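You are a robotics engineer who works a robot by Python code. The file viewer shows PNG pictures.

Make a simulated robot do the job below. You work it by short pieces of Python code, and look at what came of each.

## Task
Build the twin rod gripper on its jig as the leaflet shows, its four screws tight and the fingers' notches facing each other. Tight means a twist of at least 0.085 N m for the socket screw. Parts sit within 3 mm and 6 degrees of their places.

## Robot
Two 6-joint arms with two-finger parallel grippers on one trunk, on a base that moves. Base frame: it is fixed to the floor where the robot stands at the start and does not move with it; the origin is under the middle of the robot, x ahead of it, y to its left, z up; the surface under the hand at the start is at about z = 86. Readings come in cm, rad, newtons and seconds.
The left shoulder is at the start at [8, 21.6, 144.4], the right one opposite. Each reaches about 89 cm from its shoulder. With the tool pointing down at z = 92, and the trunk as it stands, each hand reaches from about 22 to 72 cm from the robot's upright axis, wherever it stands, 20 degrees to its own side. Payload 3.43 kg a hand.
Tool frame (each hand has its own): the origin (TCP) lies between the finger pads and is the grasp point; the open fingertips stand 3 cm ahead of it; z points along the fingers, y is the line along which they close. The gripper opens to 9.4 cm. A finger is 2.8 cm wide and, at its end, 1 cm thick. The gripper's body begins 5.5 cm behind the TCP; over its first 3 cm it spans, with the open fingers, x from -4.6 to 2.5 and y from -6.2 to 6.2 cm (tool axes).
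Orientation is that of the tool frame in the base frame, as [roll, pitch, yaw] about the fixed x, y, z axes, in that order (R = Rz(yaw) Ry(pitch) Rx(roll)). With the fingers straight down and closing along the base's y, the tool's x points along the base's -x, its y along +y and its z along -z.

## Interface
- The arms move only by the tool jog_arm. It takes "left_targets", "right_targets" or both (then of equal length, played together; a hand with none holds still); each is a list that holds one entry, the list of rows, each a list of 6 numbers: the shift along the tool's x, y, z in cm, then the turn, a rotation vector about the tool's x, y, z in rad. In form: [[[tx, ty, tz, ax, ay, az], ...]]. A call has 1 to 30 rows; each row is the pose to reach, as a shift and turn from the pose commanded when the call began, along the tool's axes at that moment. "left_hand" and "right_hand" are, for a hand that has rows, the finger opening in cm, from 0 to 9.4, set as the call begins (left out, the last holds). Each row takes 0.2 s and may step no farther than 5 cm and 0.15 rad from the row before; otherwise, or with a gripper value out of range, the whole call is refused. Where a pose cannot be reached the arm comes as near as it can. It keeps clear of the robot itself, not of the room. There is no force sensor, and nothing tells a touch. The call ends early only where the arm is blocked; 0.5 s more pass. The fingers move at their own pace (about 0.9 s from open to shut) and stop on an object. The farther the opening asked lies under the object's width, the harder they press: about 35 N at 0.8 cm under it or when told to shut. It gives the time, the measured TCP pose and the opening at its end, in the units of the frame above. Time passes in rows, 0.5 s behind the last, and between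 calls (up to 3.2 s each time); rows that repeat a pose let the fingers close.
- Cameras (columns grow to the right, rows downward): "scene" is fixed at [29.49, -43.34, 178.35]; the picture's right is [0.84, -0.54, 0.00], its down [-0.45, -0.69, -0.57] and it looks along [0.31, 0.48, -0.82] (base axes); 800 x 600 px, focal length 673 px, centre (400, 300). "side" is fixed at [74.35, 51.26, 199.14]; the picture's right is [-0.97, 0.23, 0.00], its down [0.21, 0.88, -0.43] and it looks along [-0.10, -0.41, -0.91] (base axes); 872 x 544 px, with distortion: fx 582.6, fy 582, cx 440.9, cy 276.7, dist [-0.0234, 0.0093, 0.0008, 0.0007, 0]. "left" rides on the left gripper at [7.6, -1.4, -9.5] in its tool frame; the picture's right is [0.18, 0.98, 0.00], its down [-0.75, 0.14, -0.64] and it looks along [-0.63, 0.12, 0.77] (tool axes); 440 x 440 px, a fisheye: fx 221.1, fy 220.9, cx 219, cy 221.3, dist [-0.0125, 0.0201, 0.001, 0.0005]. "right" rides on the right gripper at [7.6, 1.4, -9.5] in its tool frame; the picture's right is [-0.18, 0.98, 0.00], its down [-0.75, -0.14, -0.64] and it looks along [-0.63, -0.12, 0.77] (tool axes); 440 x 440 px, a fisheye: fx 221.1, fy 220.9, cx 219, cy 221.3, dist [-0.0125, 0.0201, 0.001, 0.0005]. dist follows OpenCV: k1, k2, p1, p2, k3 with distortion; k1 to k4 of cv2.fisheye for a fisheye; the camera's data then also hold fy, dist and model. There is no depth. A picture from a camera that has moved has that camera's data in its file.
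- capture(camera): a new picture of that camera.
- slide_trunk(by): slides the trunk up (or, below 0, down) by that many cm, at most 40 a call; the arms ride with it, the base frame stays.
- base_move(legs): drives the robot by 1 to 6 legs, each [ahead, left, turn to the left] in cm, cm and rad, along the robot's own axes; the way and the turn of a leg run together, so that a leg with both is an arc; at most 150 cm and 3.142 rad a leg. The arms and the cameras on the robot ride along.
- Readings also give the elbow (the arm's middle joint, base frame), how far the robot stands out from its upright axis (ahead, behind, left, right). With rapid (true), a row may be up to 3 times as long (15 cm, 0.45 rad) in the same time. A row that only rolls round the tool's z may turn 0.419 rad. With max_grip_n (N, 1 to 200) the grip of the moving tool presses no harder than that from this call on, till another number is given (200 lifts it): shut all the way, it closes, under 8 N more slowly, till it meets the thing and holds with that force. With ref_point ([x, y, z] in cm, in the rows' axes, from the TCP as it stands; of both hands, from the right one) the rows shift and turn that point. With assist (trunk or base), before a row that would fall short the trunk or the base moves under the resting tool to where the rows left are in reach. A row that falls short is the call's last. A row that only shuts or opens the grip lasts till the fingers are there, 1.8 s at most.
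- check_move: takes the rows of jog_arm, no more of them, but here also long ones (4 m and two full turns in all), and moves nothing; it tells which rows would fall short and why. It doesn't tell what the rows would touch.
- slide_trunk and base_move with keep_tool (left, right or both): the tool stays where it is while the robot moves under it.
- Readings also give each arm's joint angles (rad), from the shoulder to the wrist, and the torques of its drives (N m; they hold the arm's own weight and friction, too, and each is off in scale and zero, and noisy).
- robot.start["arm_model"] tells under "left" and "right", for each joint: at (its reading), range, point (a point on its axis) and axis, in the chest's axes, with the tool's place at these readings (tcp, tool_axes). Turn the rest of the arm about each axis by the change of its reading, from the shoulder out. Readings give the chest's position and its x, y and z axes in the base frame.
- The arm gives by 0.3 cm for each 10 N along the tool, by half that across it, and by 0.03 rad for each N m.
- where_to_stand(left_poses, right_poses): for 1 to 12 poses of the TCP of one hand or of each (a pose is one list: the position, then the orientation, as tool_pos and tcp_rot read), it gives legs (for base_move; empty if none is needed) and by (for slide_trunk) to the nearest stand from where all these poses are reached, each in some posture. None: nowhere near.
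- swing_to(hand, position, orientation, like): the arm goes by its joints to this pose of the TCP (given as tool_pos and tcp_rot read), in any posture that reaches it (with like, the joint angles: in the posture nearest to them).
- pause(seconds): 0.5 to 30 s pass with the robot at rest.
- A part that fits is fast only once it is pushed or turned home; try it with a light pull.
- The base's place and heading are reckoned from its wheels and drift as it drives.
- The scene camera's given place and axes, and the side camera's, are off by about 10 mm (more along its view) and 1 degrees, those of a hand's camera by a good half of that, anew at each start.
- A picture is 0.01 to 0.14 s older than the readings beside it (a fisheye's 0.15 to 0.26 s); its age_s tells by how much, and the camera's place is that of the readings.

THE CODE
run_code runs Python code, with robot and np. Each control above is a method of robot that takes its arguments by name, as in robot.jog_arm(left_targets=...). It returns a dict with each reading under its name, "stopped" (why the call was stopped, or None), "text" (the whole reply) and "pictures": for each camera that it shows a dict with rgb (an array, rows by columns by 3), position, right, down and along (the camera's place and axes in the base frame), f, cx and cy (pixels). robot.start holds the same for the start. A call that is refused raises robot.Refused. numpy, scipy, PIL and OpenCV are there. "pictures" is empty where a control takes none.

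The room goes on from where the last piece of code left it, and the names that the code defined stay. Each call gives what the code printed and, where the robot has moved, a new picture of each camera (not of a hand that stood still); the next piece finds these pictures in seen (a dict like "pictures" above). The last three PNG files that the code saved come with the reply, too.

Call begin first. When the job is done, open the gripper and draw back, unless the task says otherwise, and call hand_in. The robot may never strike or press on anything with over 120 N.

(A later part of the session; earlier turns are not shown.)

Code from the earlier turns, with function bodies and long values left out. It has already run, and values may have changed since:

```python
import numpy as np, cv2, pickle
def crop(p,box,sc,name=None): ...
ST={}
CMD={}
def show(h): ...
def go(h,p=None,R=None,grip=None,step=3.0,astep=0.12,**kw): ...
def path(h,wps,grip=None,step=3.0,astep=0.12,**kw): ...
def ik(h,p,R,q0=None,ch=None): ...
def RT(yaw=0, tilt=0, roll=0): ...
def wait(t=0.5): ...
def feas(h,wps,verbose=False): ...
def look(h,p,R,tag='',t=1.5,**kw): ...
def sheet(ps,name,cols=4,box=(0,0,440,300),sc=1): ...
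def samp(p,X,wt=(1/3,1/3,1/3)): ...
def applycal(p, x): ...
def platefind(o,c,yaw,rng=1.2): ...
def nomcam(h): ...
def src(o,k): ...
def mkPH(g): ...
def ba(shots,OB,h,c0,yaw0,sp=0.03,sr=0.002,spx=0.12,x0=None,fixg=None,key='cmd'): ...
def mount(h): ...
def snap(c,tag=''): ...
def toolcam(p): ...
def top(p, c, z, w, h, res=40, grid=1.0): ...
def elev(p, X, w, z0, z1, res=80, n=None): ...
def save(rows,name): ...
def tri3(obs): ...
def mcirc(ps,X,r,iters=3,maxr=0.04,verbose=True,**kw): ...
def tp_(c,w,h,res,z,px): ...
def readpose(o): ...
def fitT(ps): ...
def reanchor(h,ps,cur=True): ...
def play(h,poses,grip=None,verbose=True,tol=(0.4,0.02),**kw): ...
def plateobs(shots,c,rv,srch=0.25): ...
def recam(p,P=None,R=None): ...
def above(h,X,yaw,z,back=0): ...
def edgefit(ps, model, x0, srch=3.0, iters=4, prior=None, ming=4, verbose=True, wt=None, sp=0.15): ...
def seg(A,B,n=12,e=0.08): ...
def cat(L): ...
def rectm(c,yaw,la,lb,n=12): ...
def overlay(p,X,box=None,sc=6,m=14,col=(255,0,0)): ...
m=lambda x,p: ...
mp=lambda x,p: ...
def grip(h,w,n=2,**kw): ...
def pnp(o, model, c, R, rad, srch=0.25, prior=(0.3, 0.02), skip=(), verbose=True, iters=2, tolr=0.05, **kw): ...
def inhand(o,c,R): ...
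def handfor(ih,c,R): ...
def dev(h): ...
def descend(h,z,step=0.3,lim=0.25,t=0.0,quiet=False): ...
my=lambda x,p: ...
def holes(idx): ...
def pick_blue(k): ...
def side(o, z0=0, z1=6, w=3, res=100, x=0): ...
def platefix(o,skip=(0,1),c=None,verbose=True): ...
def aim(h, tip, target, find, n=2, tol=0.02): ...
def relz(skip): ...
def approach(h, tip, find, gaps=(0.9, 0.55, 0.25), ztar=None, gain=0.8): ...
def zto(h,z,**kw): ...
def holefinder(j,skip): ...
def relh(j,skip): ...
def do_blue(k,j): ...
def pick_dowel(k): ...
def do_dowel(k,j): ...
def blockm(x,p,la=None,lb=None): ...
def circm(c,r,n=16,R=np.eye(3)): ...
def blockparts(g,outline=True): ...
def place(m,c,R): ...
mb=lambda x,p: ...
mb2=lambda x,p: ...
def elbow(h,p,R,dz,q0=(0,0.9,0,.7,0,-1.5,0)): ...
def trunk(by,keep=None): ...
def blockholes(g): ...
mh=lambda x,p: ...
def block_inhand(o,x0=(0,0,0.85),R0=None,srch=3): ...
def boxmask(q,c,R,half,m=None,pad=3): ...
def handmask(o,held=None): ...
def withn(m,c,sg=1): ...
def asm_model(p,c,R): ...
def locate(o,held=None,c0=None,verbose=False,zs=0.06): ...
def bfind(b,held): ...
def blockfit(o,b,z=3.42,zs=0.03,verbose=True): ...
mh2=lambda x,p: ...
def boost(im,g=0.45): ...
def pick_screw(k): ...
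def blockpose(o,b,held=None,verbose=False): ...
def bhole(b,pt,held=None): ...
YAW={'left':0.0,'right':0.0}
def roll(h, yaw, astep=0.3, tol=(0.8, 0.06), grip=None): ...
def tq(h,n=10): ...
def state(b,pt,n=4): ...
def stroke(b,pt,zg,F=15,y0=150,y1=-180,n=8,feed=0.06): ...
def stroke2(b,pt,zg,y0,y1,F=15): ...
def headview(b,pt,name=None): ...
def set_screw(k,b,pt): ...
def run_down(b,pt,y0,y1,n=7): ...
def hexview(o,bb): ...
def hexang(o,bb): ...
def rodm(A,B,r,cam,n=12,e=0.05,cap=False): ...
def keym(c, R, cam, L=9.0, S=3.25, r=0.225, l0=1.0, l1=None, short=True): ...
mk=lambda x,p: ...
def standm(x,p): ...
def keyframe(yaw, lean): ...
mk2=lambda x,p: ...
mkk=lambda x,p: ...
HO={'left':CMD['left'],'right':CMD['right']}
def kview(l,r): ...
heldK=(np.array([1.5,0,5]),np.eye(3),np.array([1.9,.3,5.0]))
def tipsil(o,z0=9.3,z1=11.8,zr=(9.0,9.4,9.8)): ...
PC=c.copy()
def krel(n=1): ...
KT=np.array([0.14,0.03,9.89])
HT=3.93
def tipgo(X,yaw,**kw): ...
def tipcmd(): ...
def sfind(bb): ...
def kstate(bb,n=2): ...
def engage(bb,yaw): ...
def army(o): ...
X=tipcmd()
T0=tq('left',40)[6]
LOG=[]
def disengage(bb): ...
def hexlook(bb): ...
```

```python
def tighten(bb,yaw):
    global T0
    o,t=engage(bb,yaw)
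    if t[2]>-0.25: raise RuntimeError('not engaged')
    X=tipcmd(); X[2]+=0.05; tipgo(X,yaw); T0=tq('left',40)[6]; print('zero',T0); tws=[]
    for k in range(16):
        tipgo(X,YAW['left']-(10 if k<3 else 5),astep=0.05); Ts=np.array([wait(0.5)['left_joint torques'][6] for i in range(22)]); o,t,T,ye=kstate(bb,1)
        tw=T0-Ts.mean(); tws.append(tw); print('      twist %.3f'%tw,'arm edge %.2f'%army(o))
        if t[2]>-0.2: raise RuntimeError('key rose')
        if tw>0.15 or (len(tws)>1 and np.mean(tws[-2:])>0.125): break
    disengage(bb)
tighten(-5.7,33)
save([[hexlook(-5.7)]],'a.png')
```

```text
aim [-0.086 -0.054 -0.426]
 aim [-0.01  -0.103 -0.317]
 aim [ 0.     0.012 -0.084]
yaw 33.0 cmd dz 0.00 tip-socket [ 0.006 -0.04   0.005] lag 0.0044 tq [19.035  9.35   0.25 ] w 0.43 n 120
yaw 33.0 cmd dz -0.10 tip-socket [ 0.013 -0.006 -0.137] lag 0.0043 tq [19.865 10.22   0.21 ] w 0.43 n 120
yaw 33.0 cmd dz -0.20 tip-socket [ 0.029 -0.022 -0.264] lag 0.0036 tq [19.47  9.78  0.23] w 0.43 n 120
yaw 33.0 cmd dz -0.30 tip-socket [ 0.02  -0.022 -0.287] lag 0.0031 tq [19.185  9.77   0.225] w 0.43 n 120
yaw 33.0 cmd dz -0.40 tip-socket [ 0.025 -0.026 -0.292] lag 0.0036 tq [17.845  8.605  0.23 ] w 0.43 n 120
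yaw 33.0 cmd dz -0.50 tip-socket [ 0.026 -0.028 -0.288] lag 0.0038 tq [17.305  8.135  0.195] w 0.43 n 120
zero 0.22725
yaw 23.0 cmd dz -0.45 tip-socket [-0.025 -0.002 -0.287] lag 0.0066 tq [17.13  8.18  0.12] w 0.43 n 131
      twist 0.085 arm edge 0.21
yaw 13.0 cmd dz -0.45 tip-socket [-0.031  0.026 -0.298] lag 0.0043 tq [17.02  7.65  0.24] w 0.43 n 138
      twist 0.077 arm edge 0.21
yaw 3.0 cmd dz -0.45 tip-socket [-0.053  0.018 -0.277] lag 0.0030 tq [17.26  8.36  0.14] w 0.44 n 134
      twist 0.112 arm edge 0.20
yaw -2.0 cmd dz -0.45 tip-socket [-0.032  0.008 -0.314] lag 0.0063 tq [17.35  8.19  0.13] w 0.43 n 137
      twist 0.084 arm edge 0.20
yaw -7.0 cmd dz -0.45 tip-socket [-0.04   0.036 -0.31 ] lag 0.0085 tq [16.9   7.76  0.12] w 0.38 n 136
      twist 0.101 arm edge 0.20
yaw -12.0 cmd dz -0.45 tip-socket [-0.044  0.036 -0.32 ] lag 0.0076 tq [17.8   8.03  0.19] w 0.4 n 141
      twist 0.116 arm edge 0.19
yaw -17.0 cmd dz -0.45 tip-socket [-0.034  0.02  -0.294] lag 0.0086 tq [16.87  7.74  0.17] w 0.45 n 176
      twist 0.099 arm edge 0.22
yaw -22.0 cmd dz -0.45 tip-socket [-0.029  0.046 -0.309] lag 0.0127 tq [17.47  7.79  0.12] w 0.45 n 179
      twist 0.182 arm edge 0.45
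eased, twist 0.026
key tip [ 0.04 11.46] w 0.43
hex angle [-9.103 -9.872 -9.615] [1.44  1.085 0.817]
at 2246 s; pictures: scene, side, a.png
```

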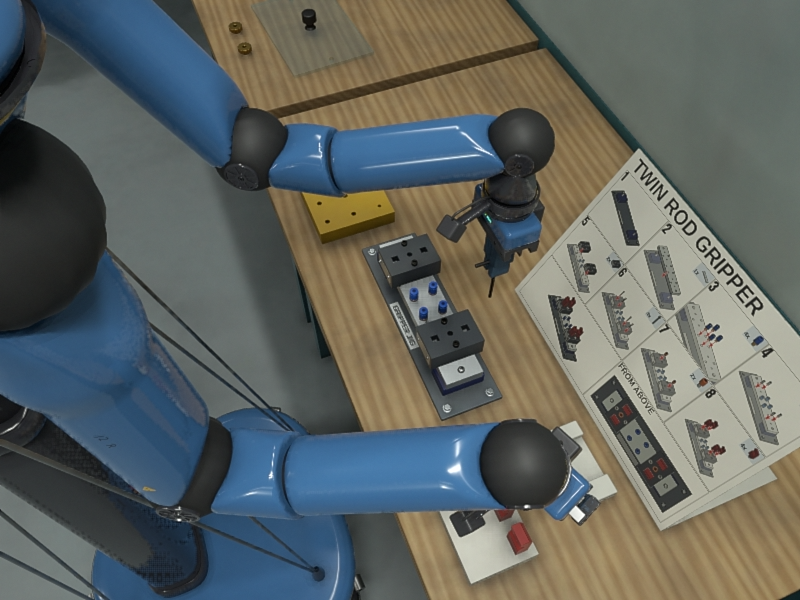

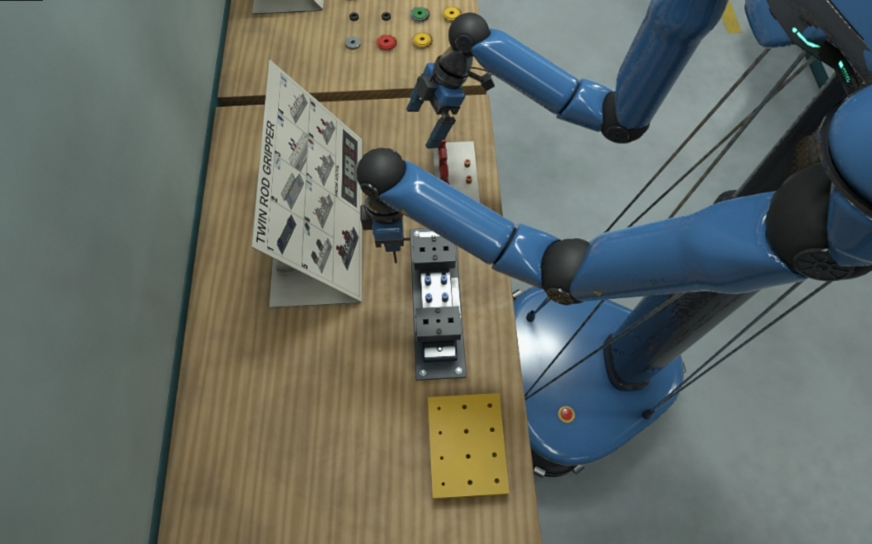

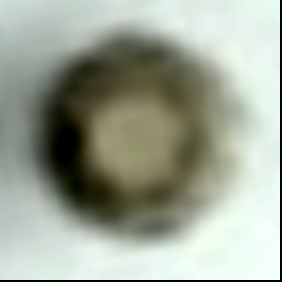

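```python
o=snap('left'); print(np.round(tipsil(o),2))
for bb,y in ((5.7,40),(9.9,33)):
    R=RT(y); print(ik('left',PC+[0,bb,HT+0.55]-R@KT,R))
tipgo((68,21,PC[2]+HT+0.55),0,step=2)
tighten(5.7,40)
save([[hexlook(5.7)]],'a.png'); o=snap('left'); print(np.round(tipsil(o),2))
```

```text
[ 0.03 10.58]
(array([-0.394,  0.171,  0.   ,  1.831,  0.   , -2.003,  1.089]), 3.4796290233092375e-09)
(array([-0.294,  0.132,  0.   ,  1.88 ,  0.   , -2.007,  0.867]), 0.12796121330784413)
 aim [-0.039 -0.121 -0.469]
 aim [ 0.072 -0.002 -0.252]
 aim [-0.035  0.045 -0.116]
yaw 40.0 cmd dz -0.00 tip-socket [-0.041 -0.033 -0.025] lag -0.0004 tq [15.545  9.585  0.25 ] w 0.43 n 165
yaw 40.0 cmd dz -0.10 tip-socket [-0.056 -0.023 -0.148] lag 0.0011 tq [16.12   9.71   0.195] w 0.43 n 164
yaw 40.0 cmd dz -0.20 tip-socket [-0.056 -0.024 -0.166] lag 0.0013 tq [15.71   9.685  0.225] w 0.43 n 163
yaw 40.0 cmd dz -0.30 tip-socket [-0.056 -0.032 -0.266] lag 0.0015 tq [15.765  9.455  0.22 ] w 0.43 n 161
yaw 40.0 cmd dz -0.40 tip-socket [-0.054 -0.033 -0.272] lag 0.0017 tq [14.445  8.17   0.24 ] w 0.43 n 161
yaw 40.0 cmd dz -0.50 tip-socket [-0.049 -0.039 -0.27 ] lag 0.0015 tq [13.385  7.33   0.22 ] w 0.43 n 161
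zero 0.22050000000000008
yaw 30.0 cmd dz -0.45 tip-socket [-0.074 -0.042 -0.267] lag 0.0109 tq [13.6   7.69  0.14] w 0.43 n 180
      twist 0.029 arm edge 0.22
yaw 20.0 cmd dz -0.45 tip-socket [-0.094 -0.012 -0.269] lag 0.0114 tq [13.74  7.64  0.14] w 0.43 n 180
      twist 0.049 arm edge 0.21
yaw 10.0 cmd dz -0.45 tip-socket [-0.103  0.025 -0.264] lag 0.0109 tq [14.07  8.49  0.23] w 0.43 n 181
      twist 0.092 arm edge 0.21
yaw 5.0 cmd dz -0.45 tip-socket [-0.101  0.033 -0.263] lag 0.0116 tq [13.22  7.64  0.12] w 0.43 n 180
      twist 0.084 arm edge 0.21
yaw 0.0 cmd dz -0.45 tip-socket [-0.1    0.042 -0.27 ] lag 0.0097 tq [14.62  8.71  0.1 ] w 0.43 n 144
      twist 0.100 arm edge 0.18
yaw -5.0 cmd dz -0.45 tip-socket [-0.076  0.054 -0.272] lag 0.0089 tq [14.14  7.83  0.12] w 0.42 n 143
      twist 0.095 arm edge 0.20
yaw -10.0 cmd dz -0.45 tip-socket [-0.046  0.057 -0.281] lag 0.0088 tq [13.94  7.38  0.15] w 0.43 n 138
      twist 0.098 arm edge 0.19
yaw -15.0 cmd dz -0.45 tip-socket [-0.04   0.074 -0.282] lag 0.0127 tq [13.63  7.18  0.19] w 0.45 n 139
      twist 0.105 arm edge 0.18
yaw -20.0 cmd dz -0.45 tip-socket [-0.033  0.083 -0.293] lag 0.0085 tq [13.26  8.38  0.16] w 0.47 n 135
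      twist 0.127 arm edge 0.18
yaw -25.0 cmd dz -0.45 tip-socket [-0.032  0.097 -0.291] lag 0.0103 tq [13.06  7.73  0.17] w 0.47 n 139
      twist 0.111 arm edge 0.18
yaw -30.0 cmd dz -0.45 tip-socket [-0.002  0.089 -0.303] lag 0.0062 tq [13.6   7.97  0.11] w 0.47 n 137
      twist 0.160 arm edge 0.17
eased, twist 0.021
key tip [-0.14 11.26] w 0.42
hex angle [-15.596 -16.202 -14.912] [0.941 0.944 1.124]
[ 0.02 10.58]
at 2434 s; pictures: scene, left, side, a.png
```

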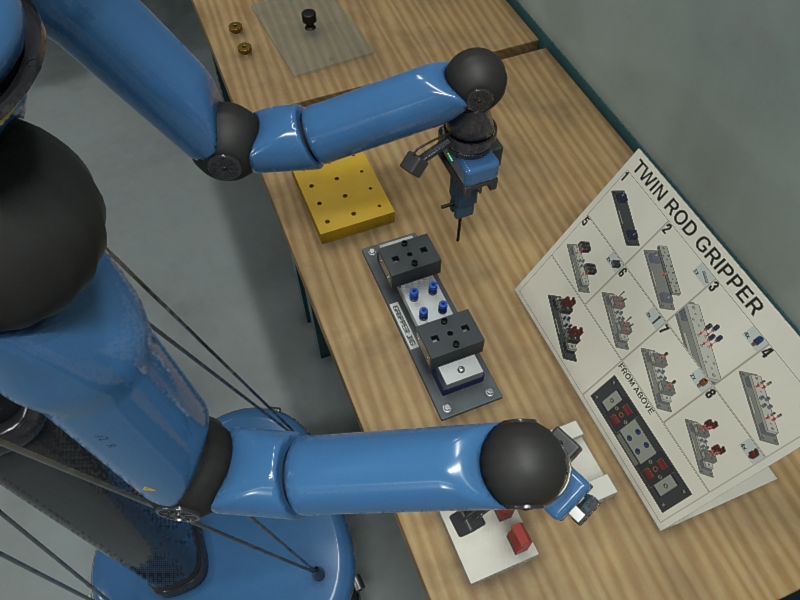

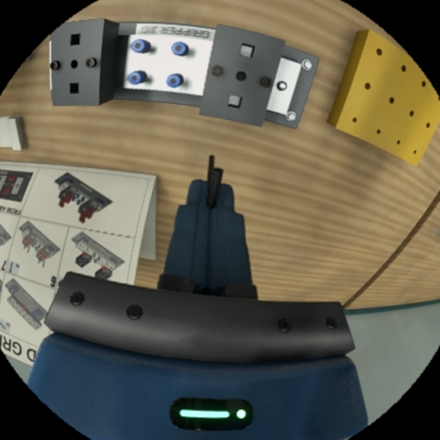

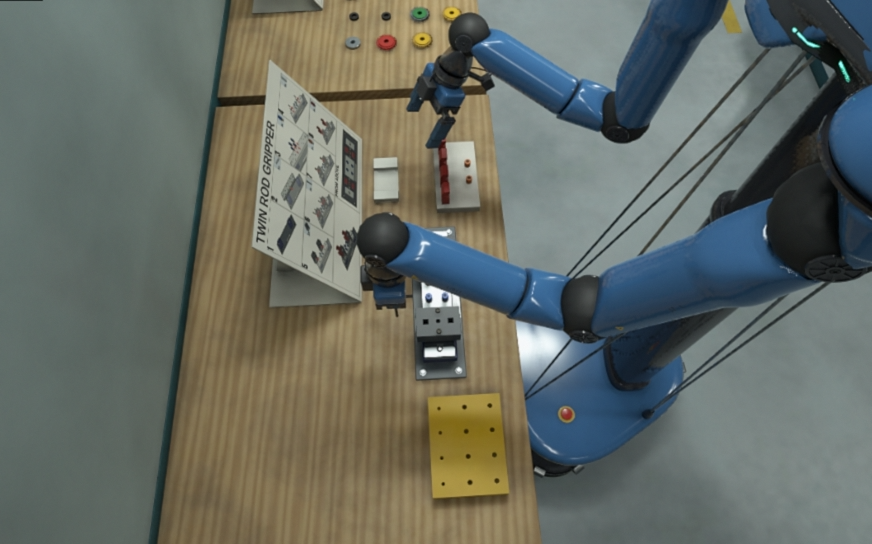

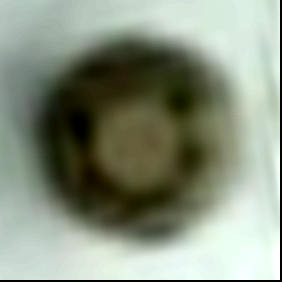

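```python
import inspect,glob,os
import types
KT=np.array([0.05,0.02,9.89])
HV=0.33
def engage(bb,yaw):
    S=PC+[0,bb,HT]
    tipgo((*tipcmd()[:2],S[2]+HV),YAW['left'],step=0.5); tipgo(S+[0,0,HV],yaw,step=1.5)
    approach('left',KT,sfind(bb),gaps=(0.3,0.2,0.12),ztar=S[2])
    for dz in (0.0,-0.1,-0.2,-0.3,-0.4,-0.5):
        X=tipcmd(); X[2]=S[2]+dz; tipgo(X,yaw); o,t,T,ye=kstate(bb)
        if t[2]-dz>0.16: break
    return o,t
def disengage(bb):
    X=tipcmd(); X[2]=PC[2]+HT-0.28; tipgo(X,YAW['left']+6.5); print('eased, twist %.3f'%(T0-tq('left',12)[6]))
    X[2]=PC[2]+HT+HV; tipgo(X,YAW['left'],step=0.2); wait(0.8); o=snap('left'); print('key tip',np.round(tipsil(o),2),'w',o['w'])
S=PC+[0,9.9,HT]
R=RT(33); print(feas('left',[((*CMD['left'][0][:2],S[2]+HV+KT[2]),RT(0)),(S+[0,0,HV]-R@KT,R)],True))
o,t=engage(9.9,33)
save([[crop(o,(140,120,340,320),3)]],'a.png')
```

```text
feas 0.0 [-0.298  0.13   0.     1.874  0.    -2.004  0.871]
True
 aim [ 0.027 -0.06  -0.337]
 aim [ 0.013 -0.061 -0.2  ]
 aim [-0.006 -0.054 -0.171]
yaw 33.0 cmd dz -0.00 tip-socket [ 0.021 -0.045  0.059] lag 0.0043 tq [14.91   9.675  0.185] w 0.42 n 136
yaw 33.0 cmd dz -0.10 tip-socket [-0.004 -0.017 -0.082] lag 0.0044 tq [15.2    9.49   0.255] w 0.42 n 135
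yaw 33.0 cmd dz -0.20 tip-socket [-0.005 -0.022 -0.102] lag 0.0049 tq [14.84  9.76  0.23] w 0.42 n 135
yaw 33.0 cmd dz -0.30 tip-socket [-0.005 -0.021 -0.231] lag 0.0051 tq [15.59   9.485  0.205] w 0.42 n 135
yaw 33.0 cmd dz -0.40 tip-socket [-0.002 -0.023 -0.243] lag 0.0054 tq [14.015  8.57   0.225] w 0.42 n 135
yaw 33.0 cmd dz -0.50 tip-socket [ 0.01  -0.028 -0.25 ] lag 0.0044 tq [12.96   7.655  0.15 ] w 0.42 n 136
at 2449 s; pictures: scene, left, side, a.png
```

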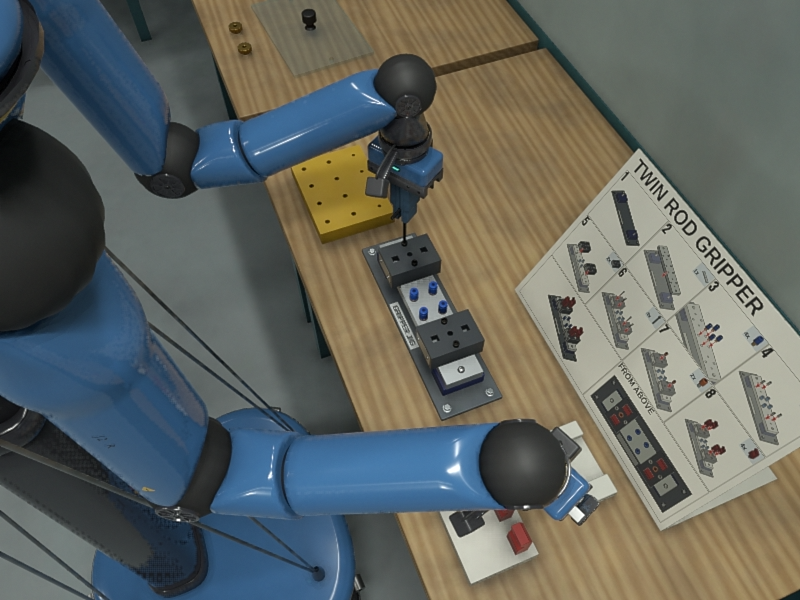

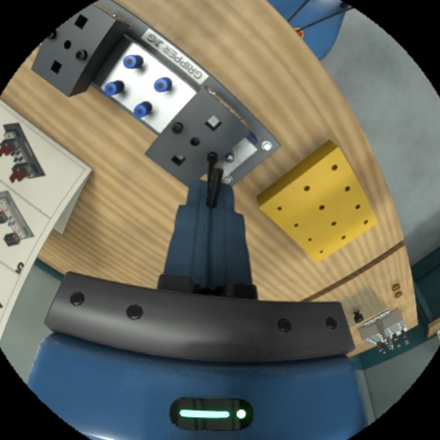

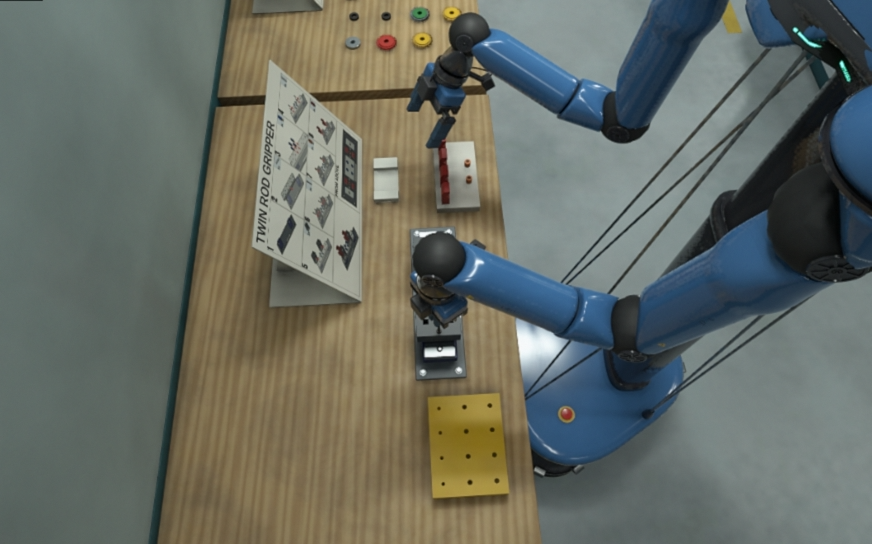

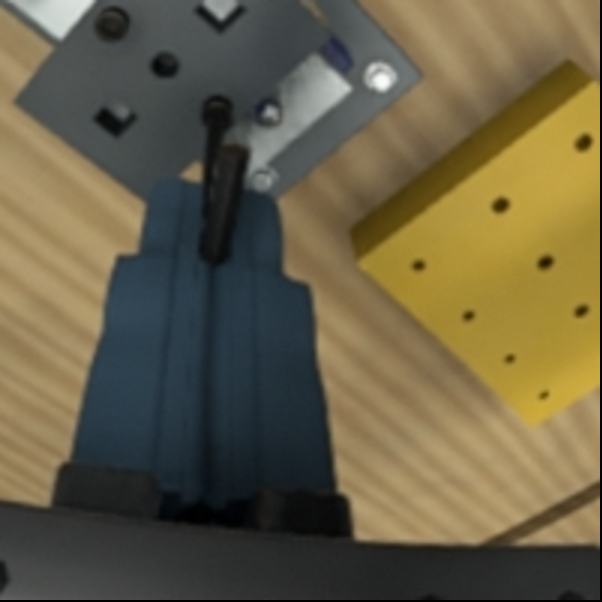

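```python
bb=9.9
X=tipcmd(); X[2]+=0.05; tipgo(X,33); T0=tq('left',40)[6]; print('zero',T0); tws=[]
for k in range(16):
    tipgo(X,YAW['left']-(10 if k<3 else 5),astep=0.05); Ts=np.array([wait(0.5)['left_joint torques'][6] for i in range(22)]); o,t,T,ye=kstate(bb,1)
    tw=T0-Ts.mean(); tws.append(tw); print('      twist %.3f'%tw,'arm edge %.2f'%army(o))
    if t[2]>-0.17: print('key rose'); break
    if tw>0.15 or (len(tws)>1 and np.mean(tws[-2:])>0.125): break
```

```text
zero 0.2202500000000001
yaw 23.0 cmd dz -0.45 tip-socket [-0.008 -0.003 -0.255] lag 0.0071 tq [14.    8.81  0.19] w 0.42 n 135
      twist 0.027 arm edge 0.22
yaw 13.0 cmd dz -0.45 tip-socket [-0.021  0.019 -0.262] lag 0.0066 tq [13.32  8.64  0.2 ] w 0.42 n 136
      twist 0.044 arm edge 0.21
yaw 3.0 cmd dz -0.45 tip-socket [-0.006  0.017 -0.28 ] lag 0.0075 tq [13.37  8.35  0.16] w 0.42 n 138
      twist 0.104 arm edge 0.20
yaw -2.0 cmd dz -0.45 tip-socket [-0.008  0.023 -0.292] lag 0.0047 tq [13.58  8.46  0.2 ] w 0.41 n 138
      twist 0.093 arm edge 0.20
yaw -7.0 cmd dz -0.45 tip-socket [ 0.001  0.035 -0.282] lag 0.0081 tq [12.65  7.64  0.12] w 0.45 n 137
      twist 0.091 arm edge 0.18
yaw -12.0 cmd dz -0.45 tip-socket [ 0.024  0.005 -0.285] lag 0.0104 tq [13.21  8.66  0.14] w 0.43 n 136
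      twist 0.118 arm edge 0.19
yaw -17.0 cmd dz -0.45 tip-socket [ 0.044  0.041 -0.305] lag 0.0095 tq [13.89  8.94  0.09] w 0.44 n 133
      twist 0.089 arm edge 0.22
yaw -22.0 cmd dz -0.45 tip-socket [ 0.041  0.036 -0.311] lag 0.0136 tq [12.42  7.93  0.1 ] w 0.43 n 131
      twist 0.157 arm edge 0.17
at 2571 s; pictures: scene, left, side
```

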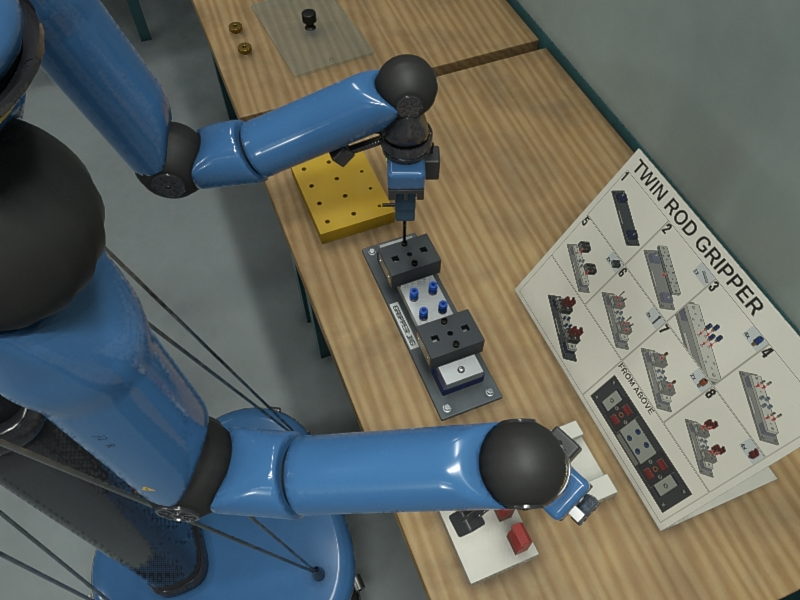

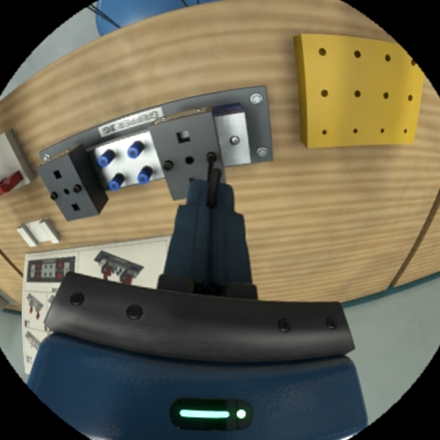

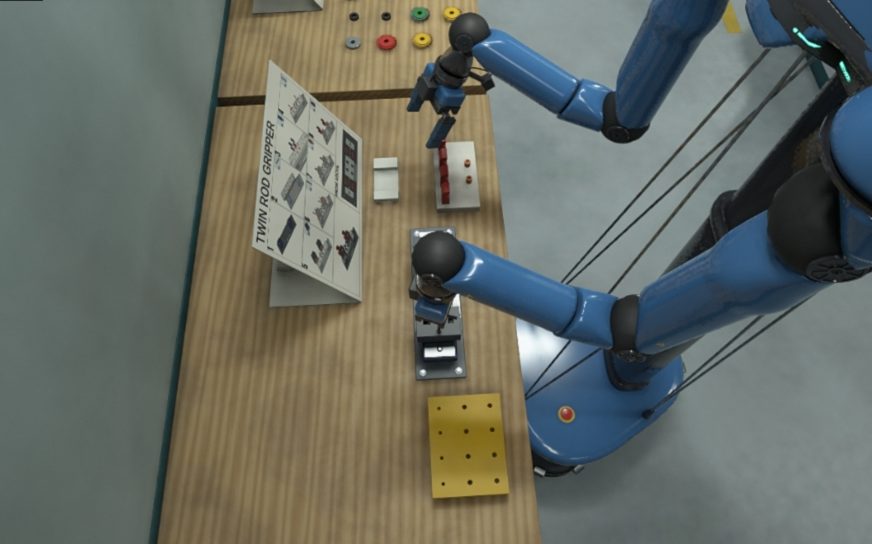

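```python
for k in range(3):
    tw=T0-tq('left',50)[6]; print('yaw',YAW['left'],'twist %.3f'%tw)
    if tw>0.13: break
    tipgo(X,YAW['left']-4,astep=0.05); o,t,T,ye=kstate(bb,1)
disengage(bb)
```

```text
yaw -22 twist 0.136
eased, twist -0.020
key tip [ 0.02 11.12] w 0.43
at 2605 s; pictures: scene, left, side
```

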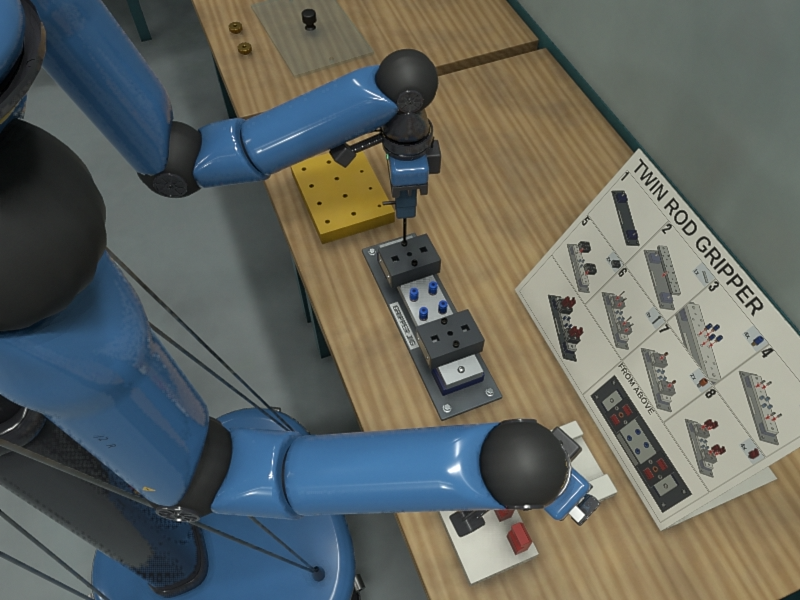

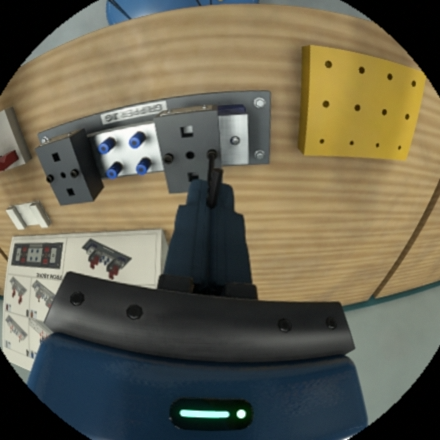

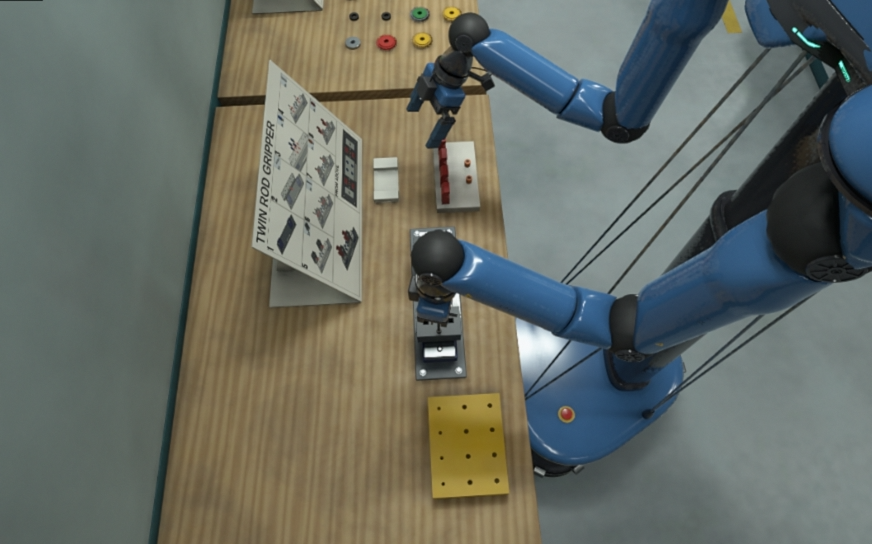

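```python
X=tipcmd(); tipgo((69.5,23,X[2]),YAW['left'],step=1.0); tipgo((69.5,23,X[2]),0); wait(1.0); o=snap('left'); print('key tip',np.round(tipsil(o),2))
show('left'); show('right')
TS=[]
for p,R in [((62,-18,103),RT(20,25)),((64,-16,102),RT(0,10)),((62,-10,102),RT(0,0)),((62,-20,102),RT(0,0)),((67,-15,101.5),RT(0,0)),((72,-15,101),RT(0,0))]:
    o=look('right',p,R,'tray')
    if o: TS.append(o)
reanchor('right',TS)
sheet(TS,'a.png',3,(0,0,440,300),1.3)
```

```text
key tip [ 0.02 10.58]
left t=2609 pos [ 69.774  23.12  104.71 ] err [0.224 0.14  0.019] rerr [0.001 0.002 0.   ] w 0.43
right t=2609 pos [ 61.876 -18.233 103.1  ] err [-0.124 -0.233  0.1  ] rerr [-0.008 -0.001 -0.001] w 9.4
anchor: turn [-0.381 -0.072 -0.055] shift [-0.036 -0.087  0.093] scatter [0.07  0.039 0.045 0.225 0.141 0.052]
at 2624 s; pictures: scene, right, left, side, a.png
```

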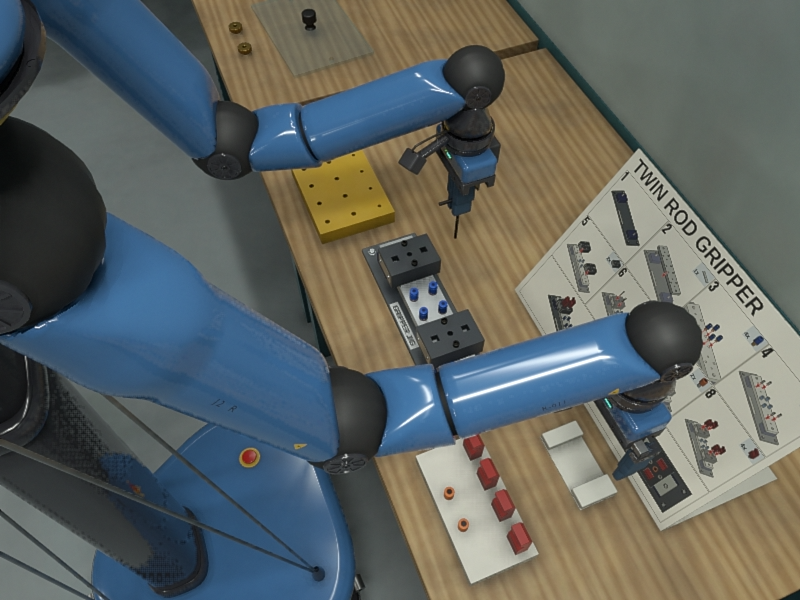

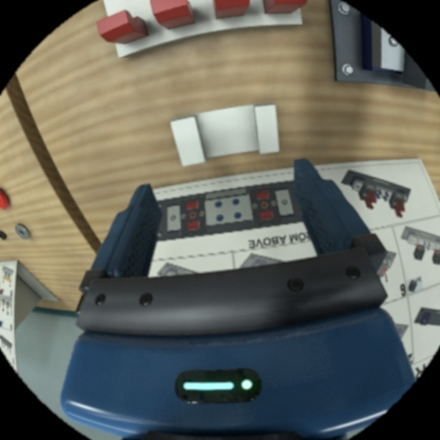

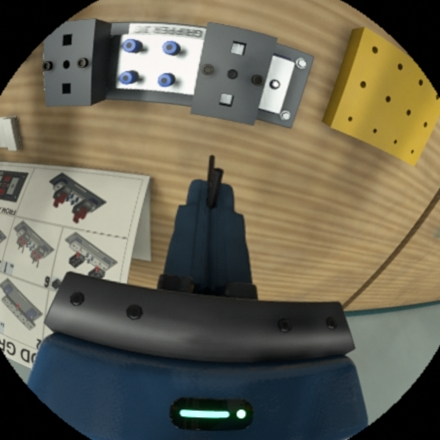

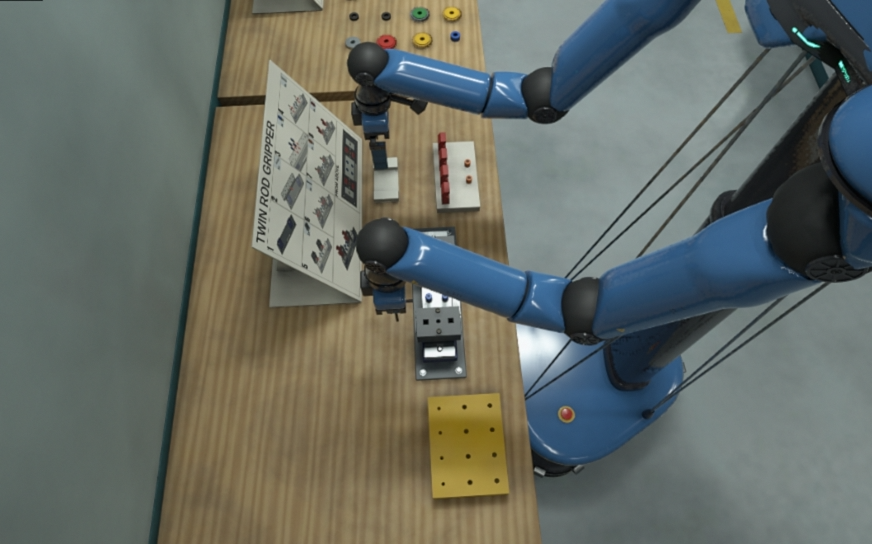

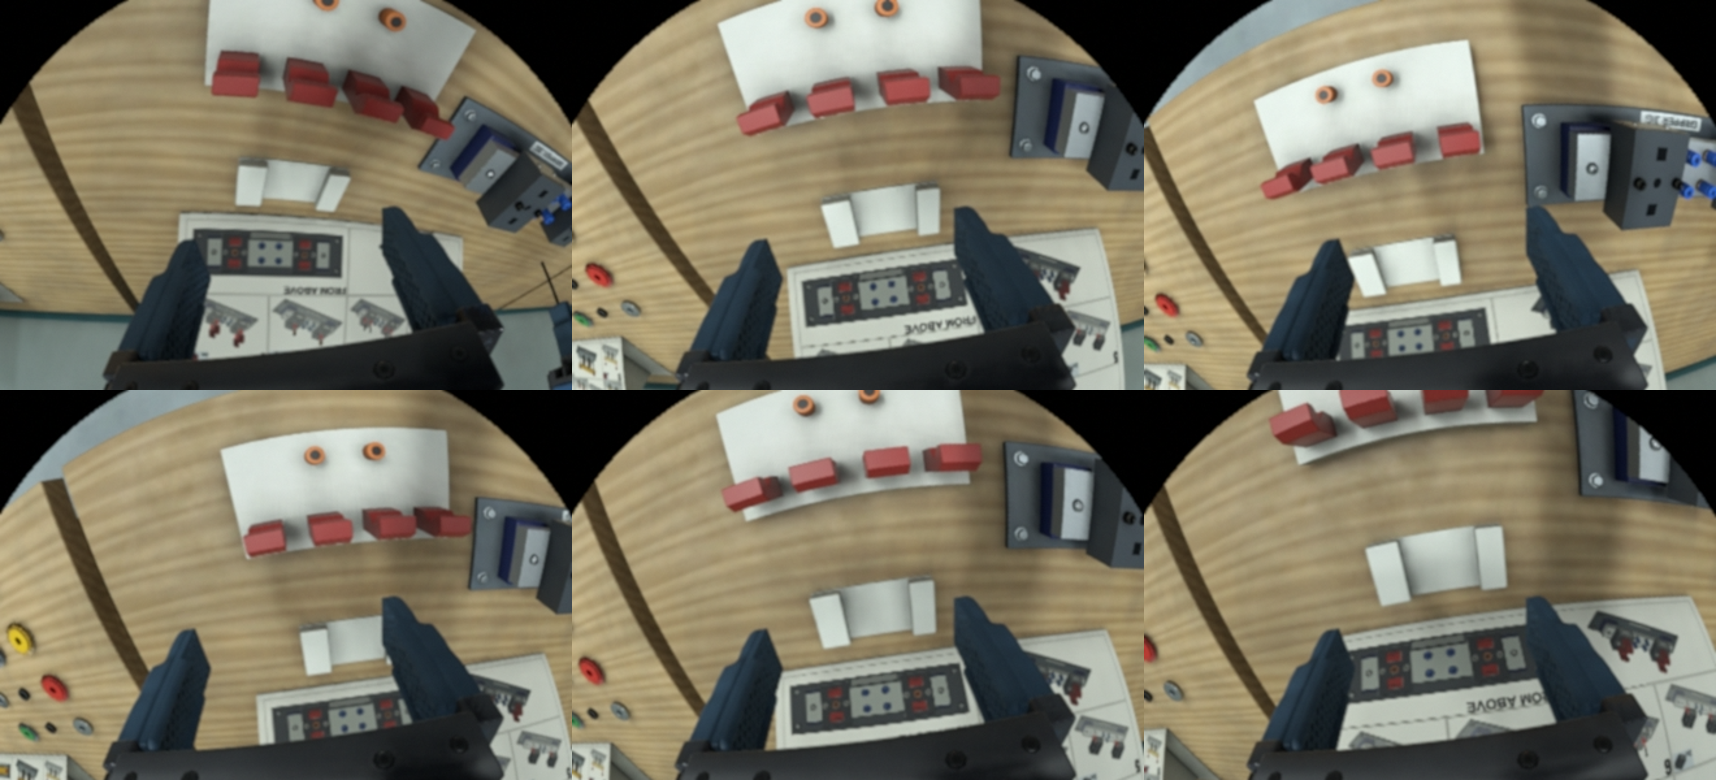

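```python
LS=[]
Pl,Rl=HO['left']; Pr,Rr=HO['right']
LS.append(snap('left'))
for p,R in [((69,16,106.4),Rl),(Pl,Rl)]:
    assert feas('left',[(p,R)])
    go('left',p,R,verbose=False,step=2,tol=(0.6,0.03)); wait(1.0); LS+= [snap('left')]; wait(0.5); LS+=[snap('left')]
reanchor('left',LS); go('left',Pl,Rl)
W=[((67,-10,102),RT(0)),((65,-2,103),RT(70,15)),(Pr-Rr[:,2]*7,Rr)]
assert feas('right',W,True)
path('right',W,grip=2.2); wait(1.0); o=snap('right'); ol=snap('left')
K=ol['P']+ol['R']@np.array([0.03,0.02,0.7]); T=ol['P']+ol['R']@KT
L=np.linspace(0,1,10)[:,None]*(T-K)+K
save([[overlay(o,L,(140,100,300,260),4),crop(ol,(130,80,300,250),4)]],'a.png')
```

```text
anchor: turn [ 0.107  0.045 -0.164] shift [ 0.129  0.101 -0.025] scatter [0.062 0.011 0.014 0.048 0.058 0.101]
left t=2631 pos [ 63.878  12.468 106.47 ] err [0.01  0.022 0.035] rerr [ 0.002  0.001 -0.002] w 0.43
feas 0.0 [ 0.212  0.134  0.     1.707  0.914 -1.901 -1.49 ]
right t=2636 pos [ 64.118   0.856 107.05 ] err [ 0.118 -0.042  0.154] rerr [-0.003 -0.    -0.002] w 2.15
at 2636 s; pictures: scene, right, left, side, a.png
```

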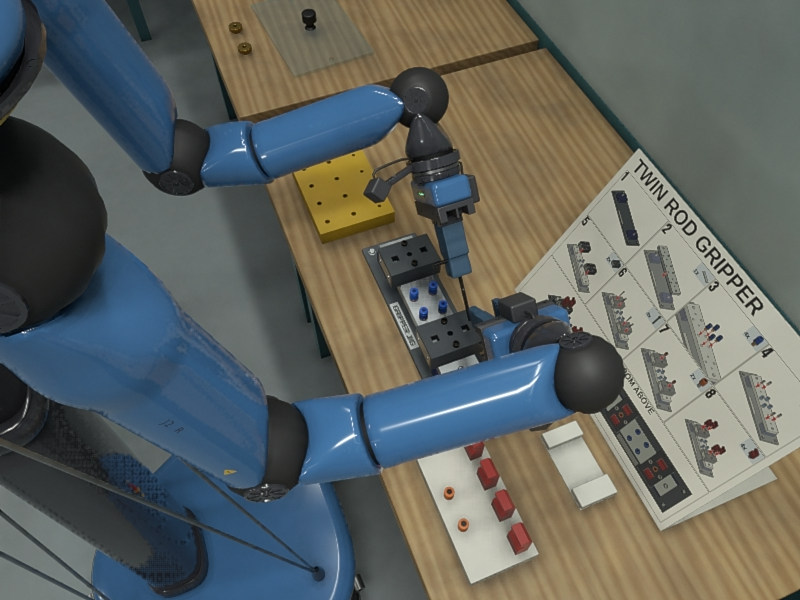

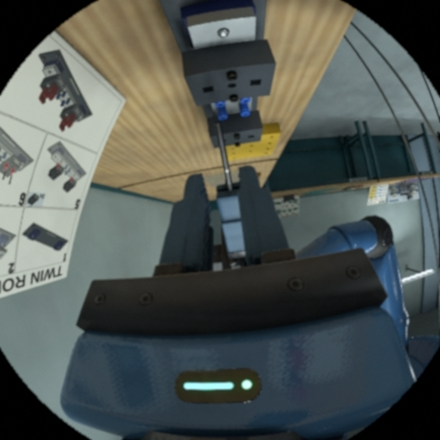

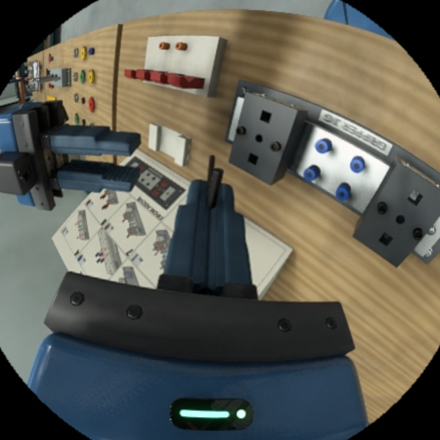

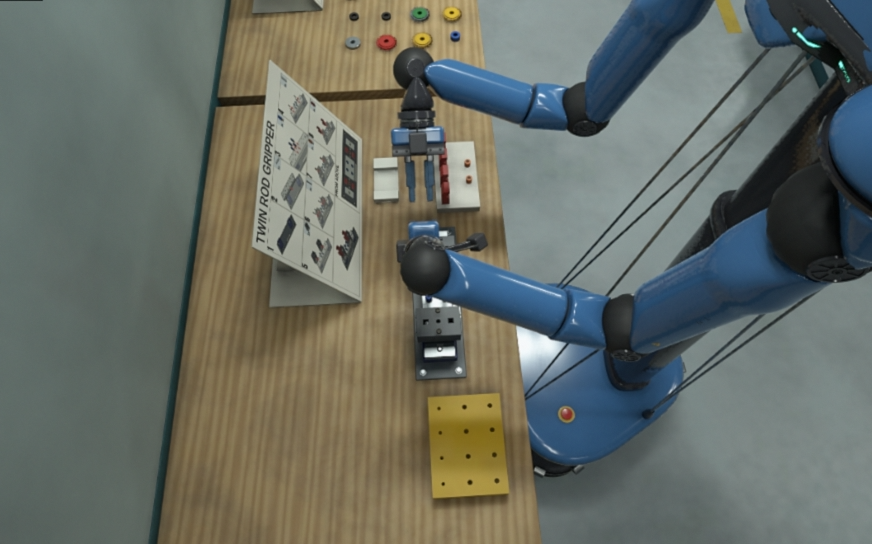

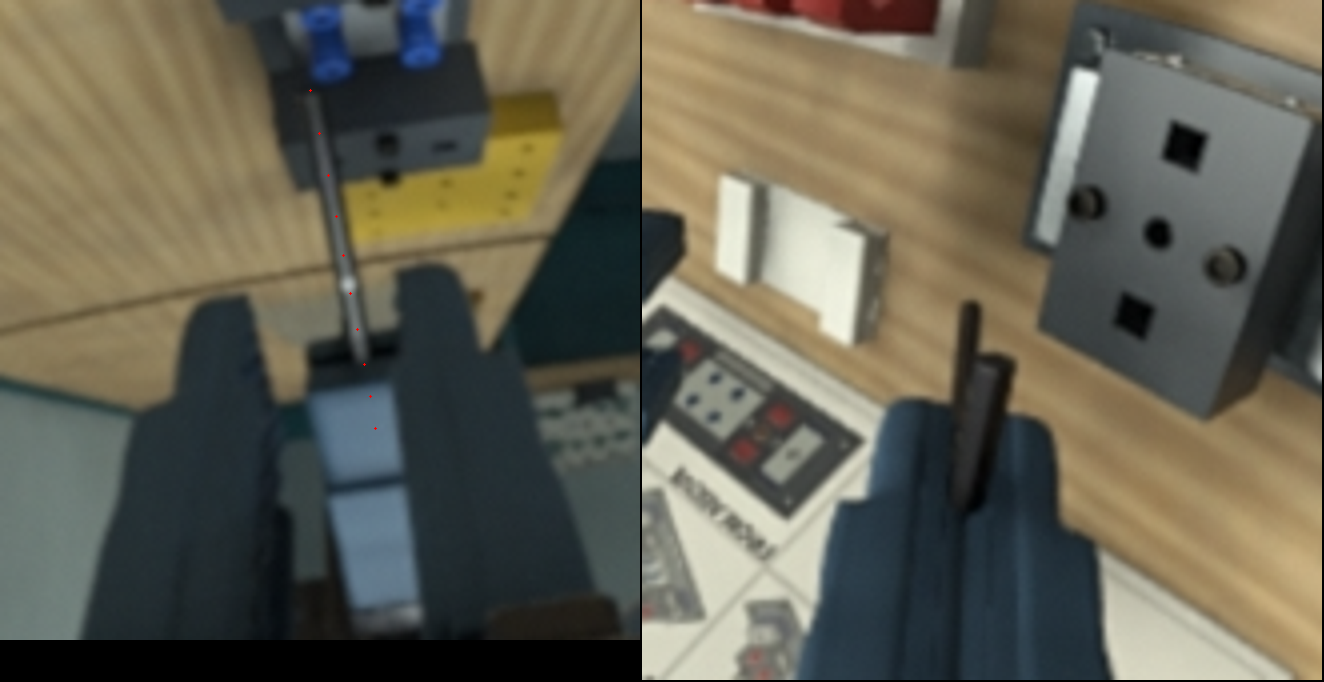

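```python
go('right',Pr-Rr[:,2]*3,Rr,step=1.5,verbose=False); wait(1.0); o1=snap('right')
go('right',Pr,Rr,step=1.0); wait(1.0); o=snap('right'); ol=snap('left')
K=ol['P']+ol['R']@np.array([0.03,0.02,0.7]); T=ol['P']+ol['R']@KT
L=np.linspace(0,1,10)[:,None]*(T-K)+K
print('key in right tool',o['R'].T@(K-o['P']),o['R'].T@(T-o['P']))
save([[overlay(o1,L,(140,100,300,260),4),overlay(o,L,(140,100,300,260),4),crop(ol,(130,80,300,250),4)]],'a.png')
```

```text
right t=2640 pos [ 63.906   6.2   102.48 ] err [-0.094 -0.061  0.084] rerr [-0.003  0.001 -0.002] w 2.15
key in right tool [-6.345  0.124  2.182] [2.845 0.098 2.183]
at 2640 s; pictures: scene, right, side, a.png
```

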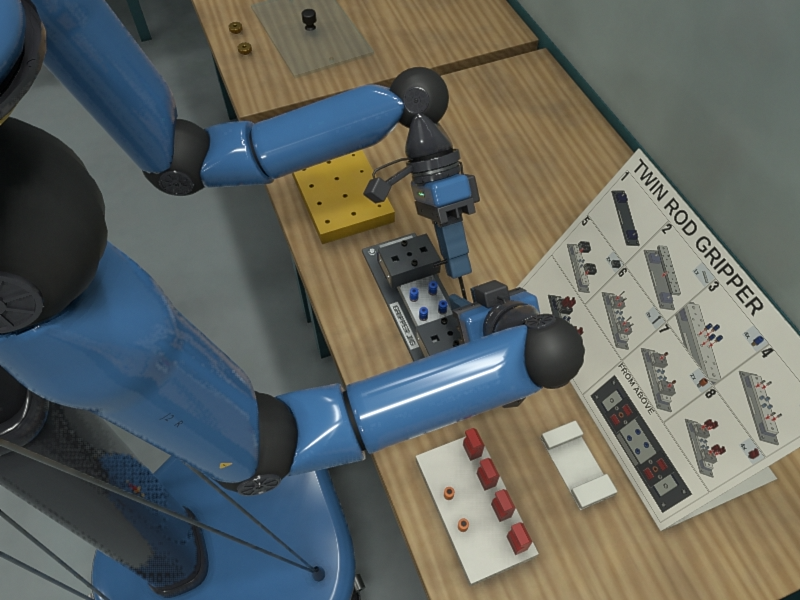

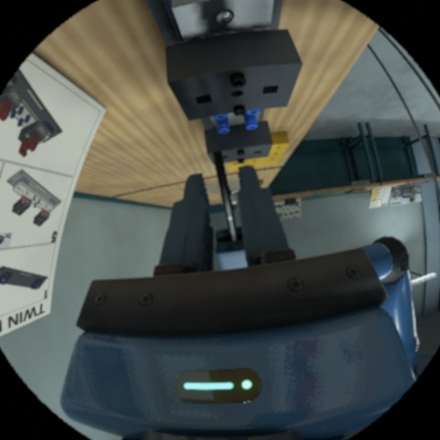

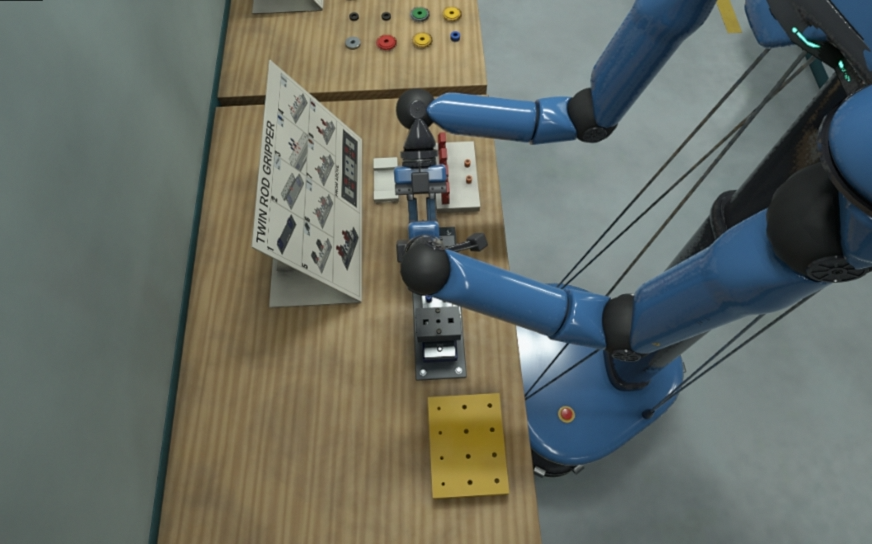

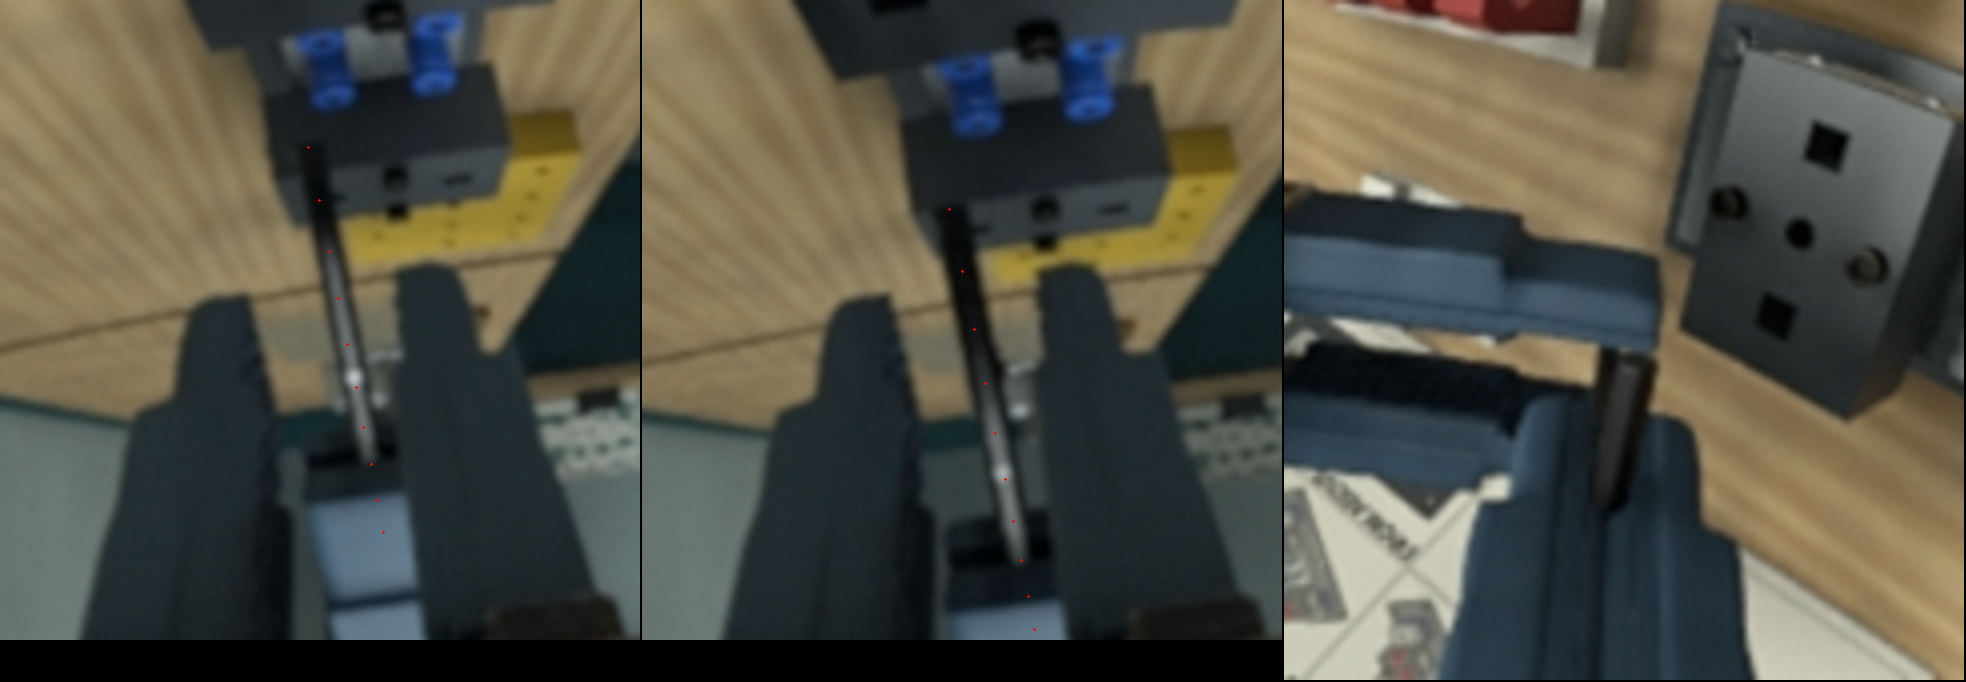

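```python
go('right',Pr+Rr@[0,0.1,0.05],Rr,verbose=False); 
grip('right',0.7); w=grip('right',0,max_grip_n=200); wait(0.8)
assert 0.25<ST['r']['right_grip_width']<0.6
grip('left',2.4); wait(0.5)
go('left',Pl-Rl[:,2]*5,Rl,step=1.0); wait(0.5)
o=snap('right'); ol=snap('left'); print(o['w'])
save([[crop(o,(140,100,300,280),4),crop(ol,(130,80,300,250),4)]],'a.png')
```

```text
right grip 0.7 -> 0.72
right grip 0 -> 0.47
left grip 2.4 -> 2.42
left t=2647 pos [ 63.808  15.715 110.32 ] err [-0.039  0.043  0.064] rerr [0.002 0.001 0.004] w 2.42
0.47
at 2648 s; pictures: scene, right, left, side, a.png
```

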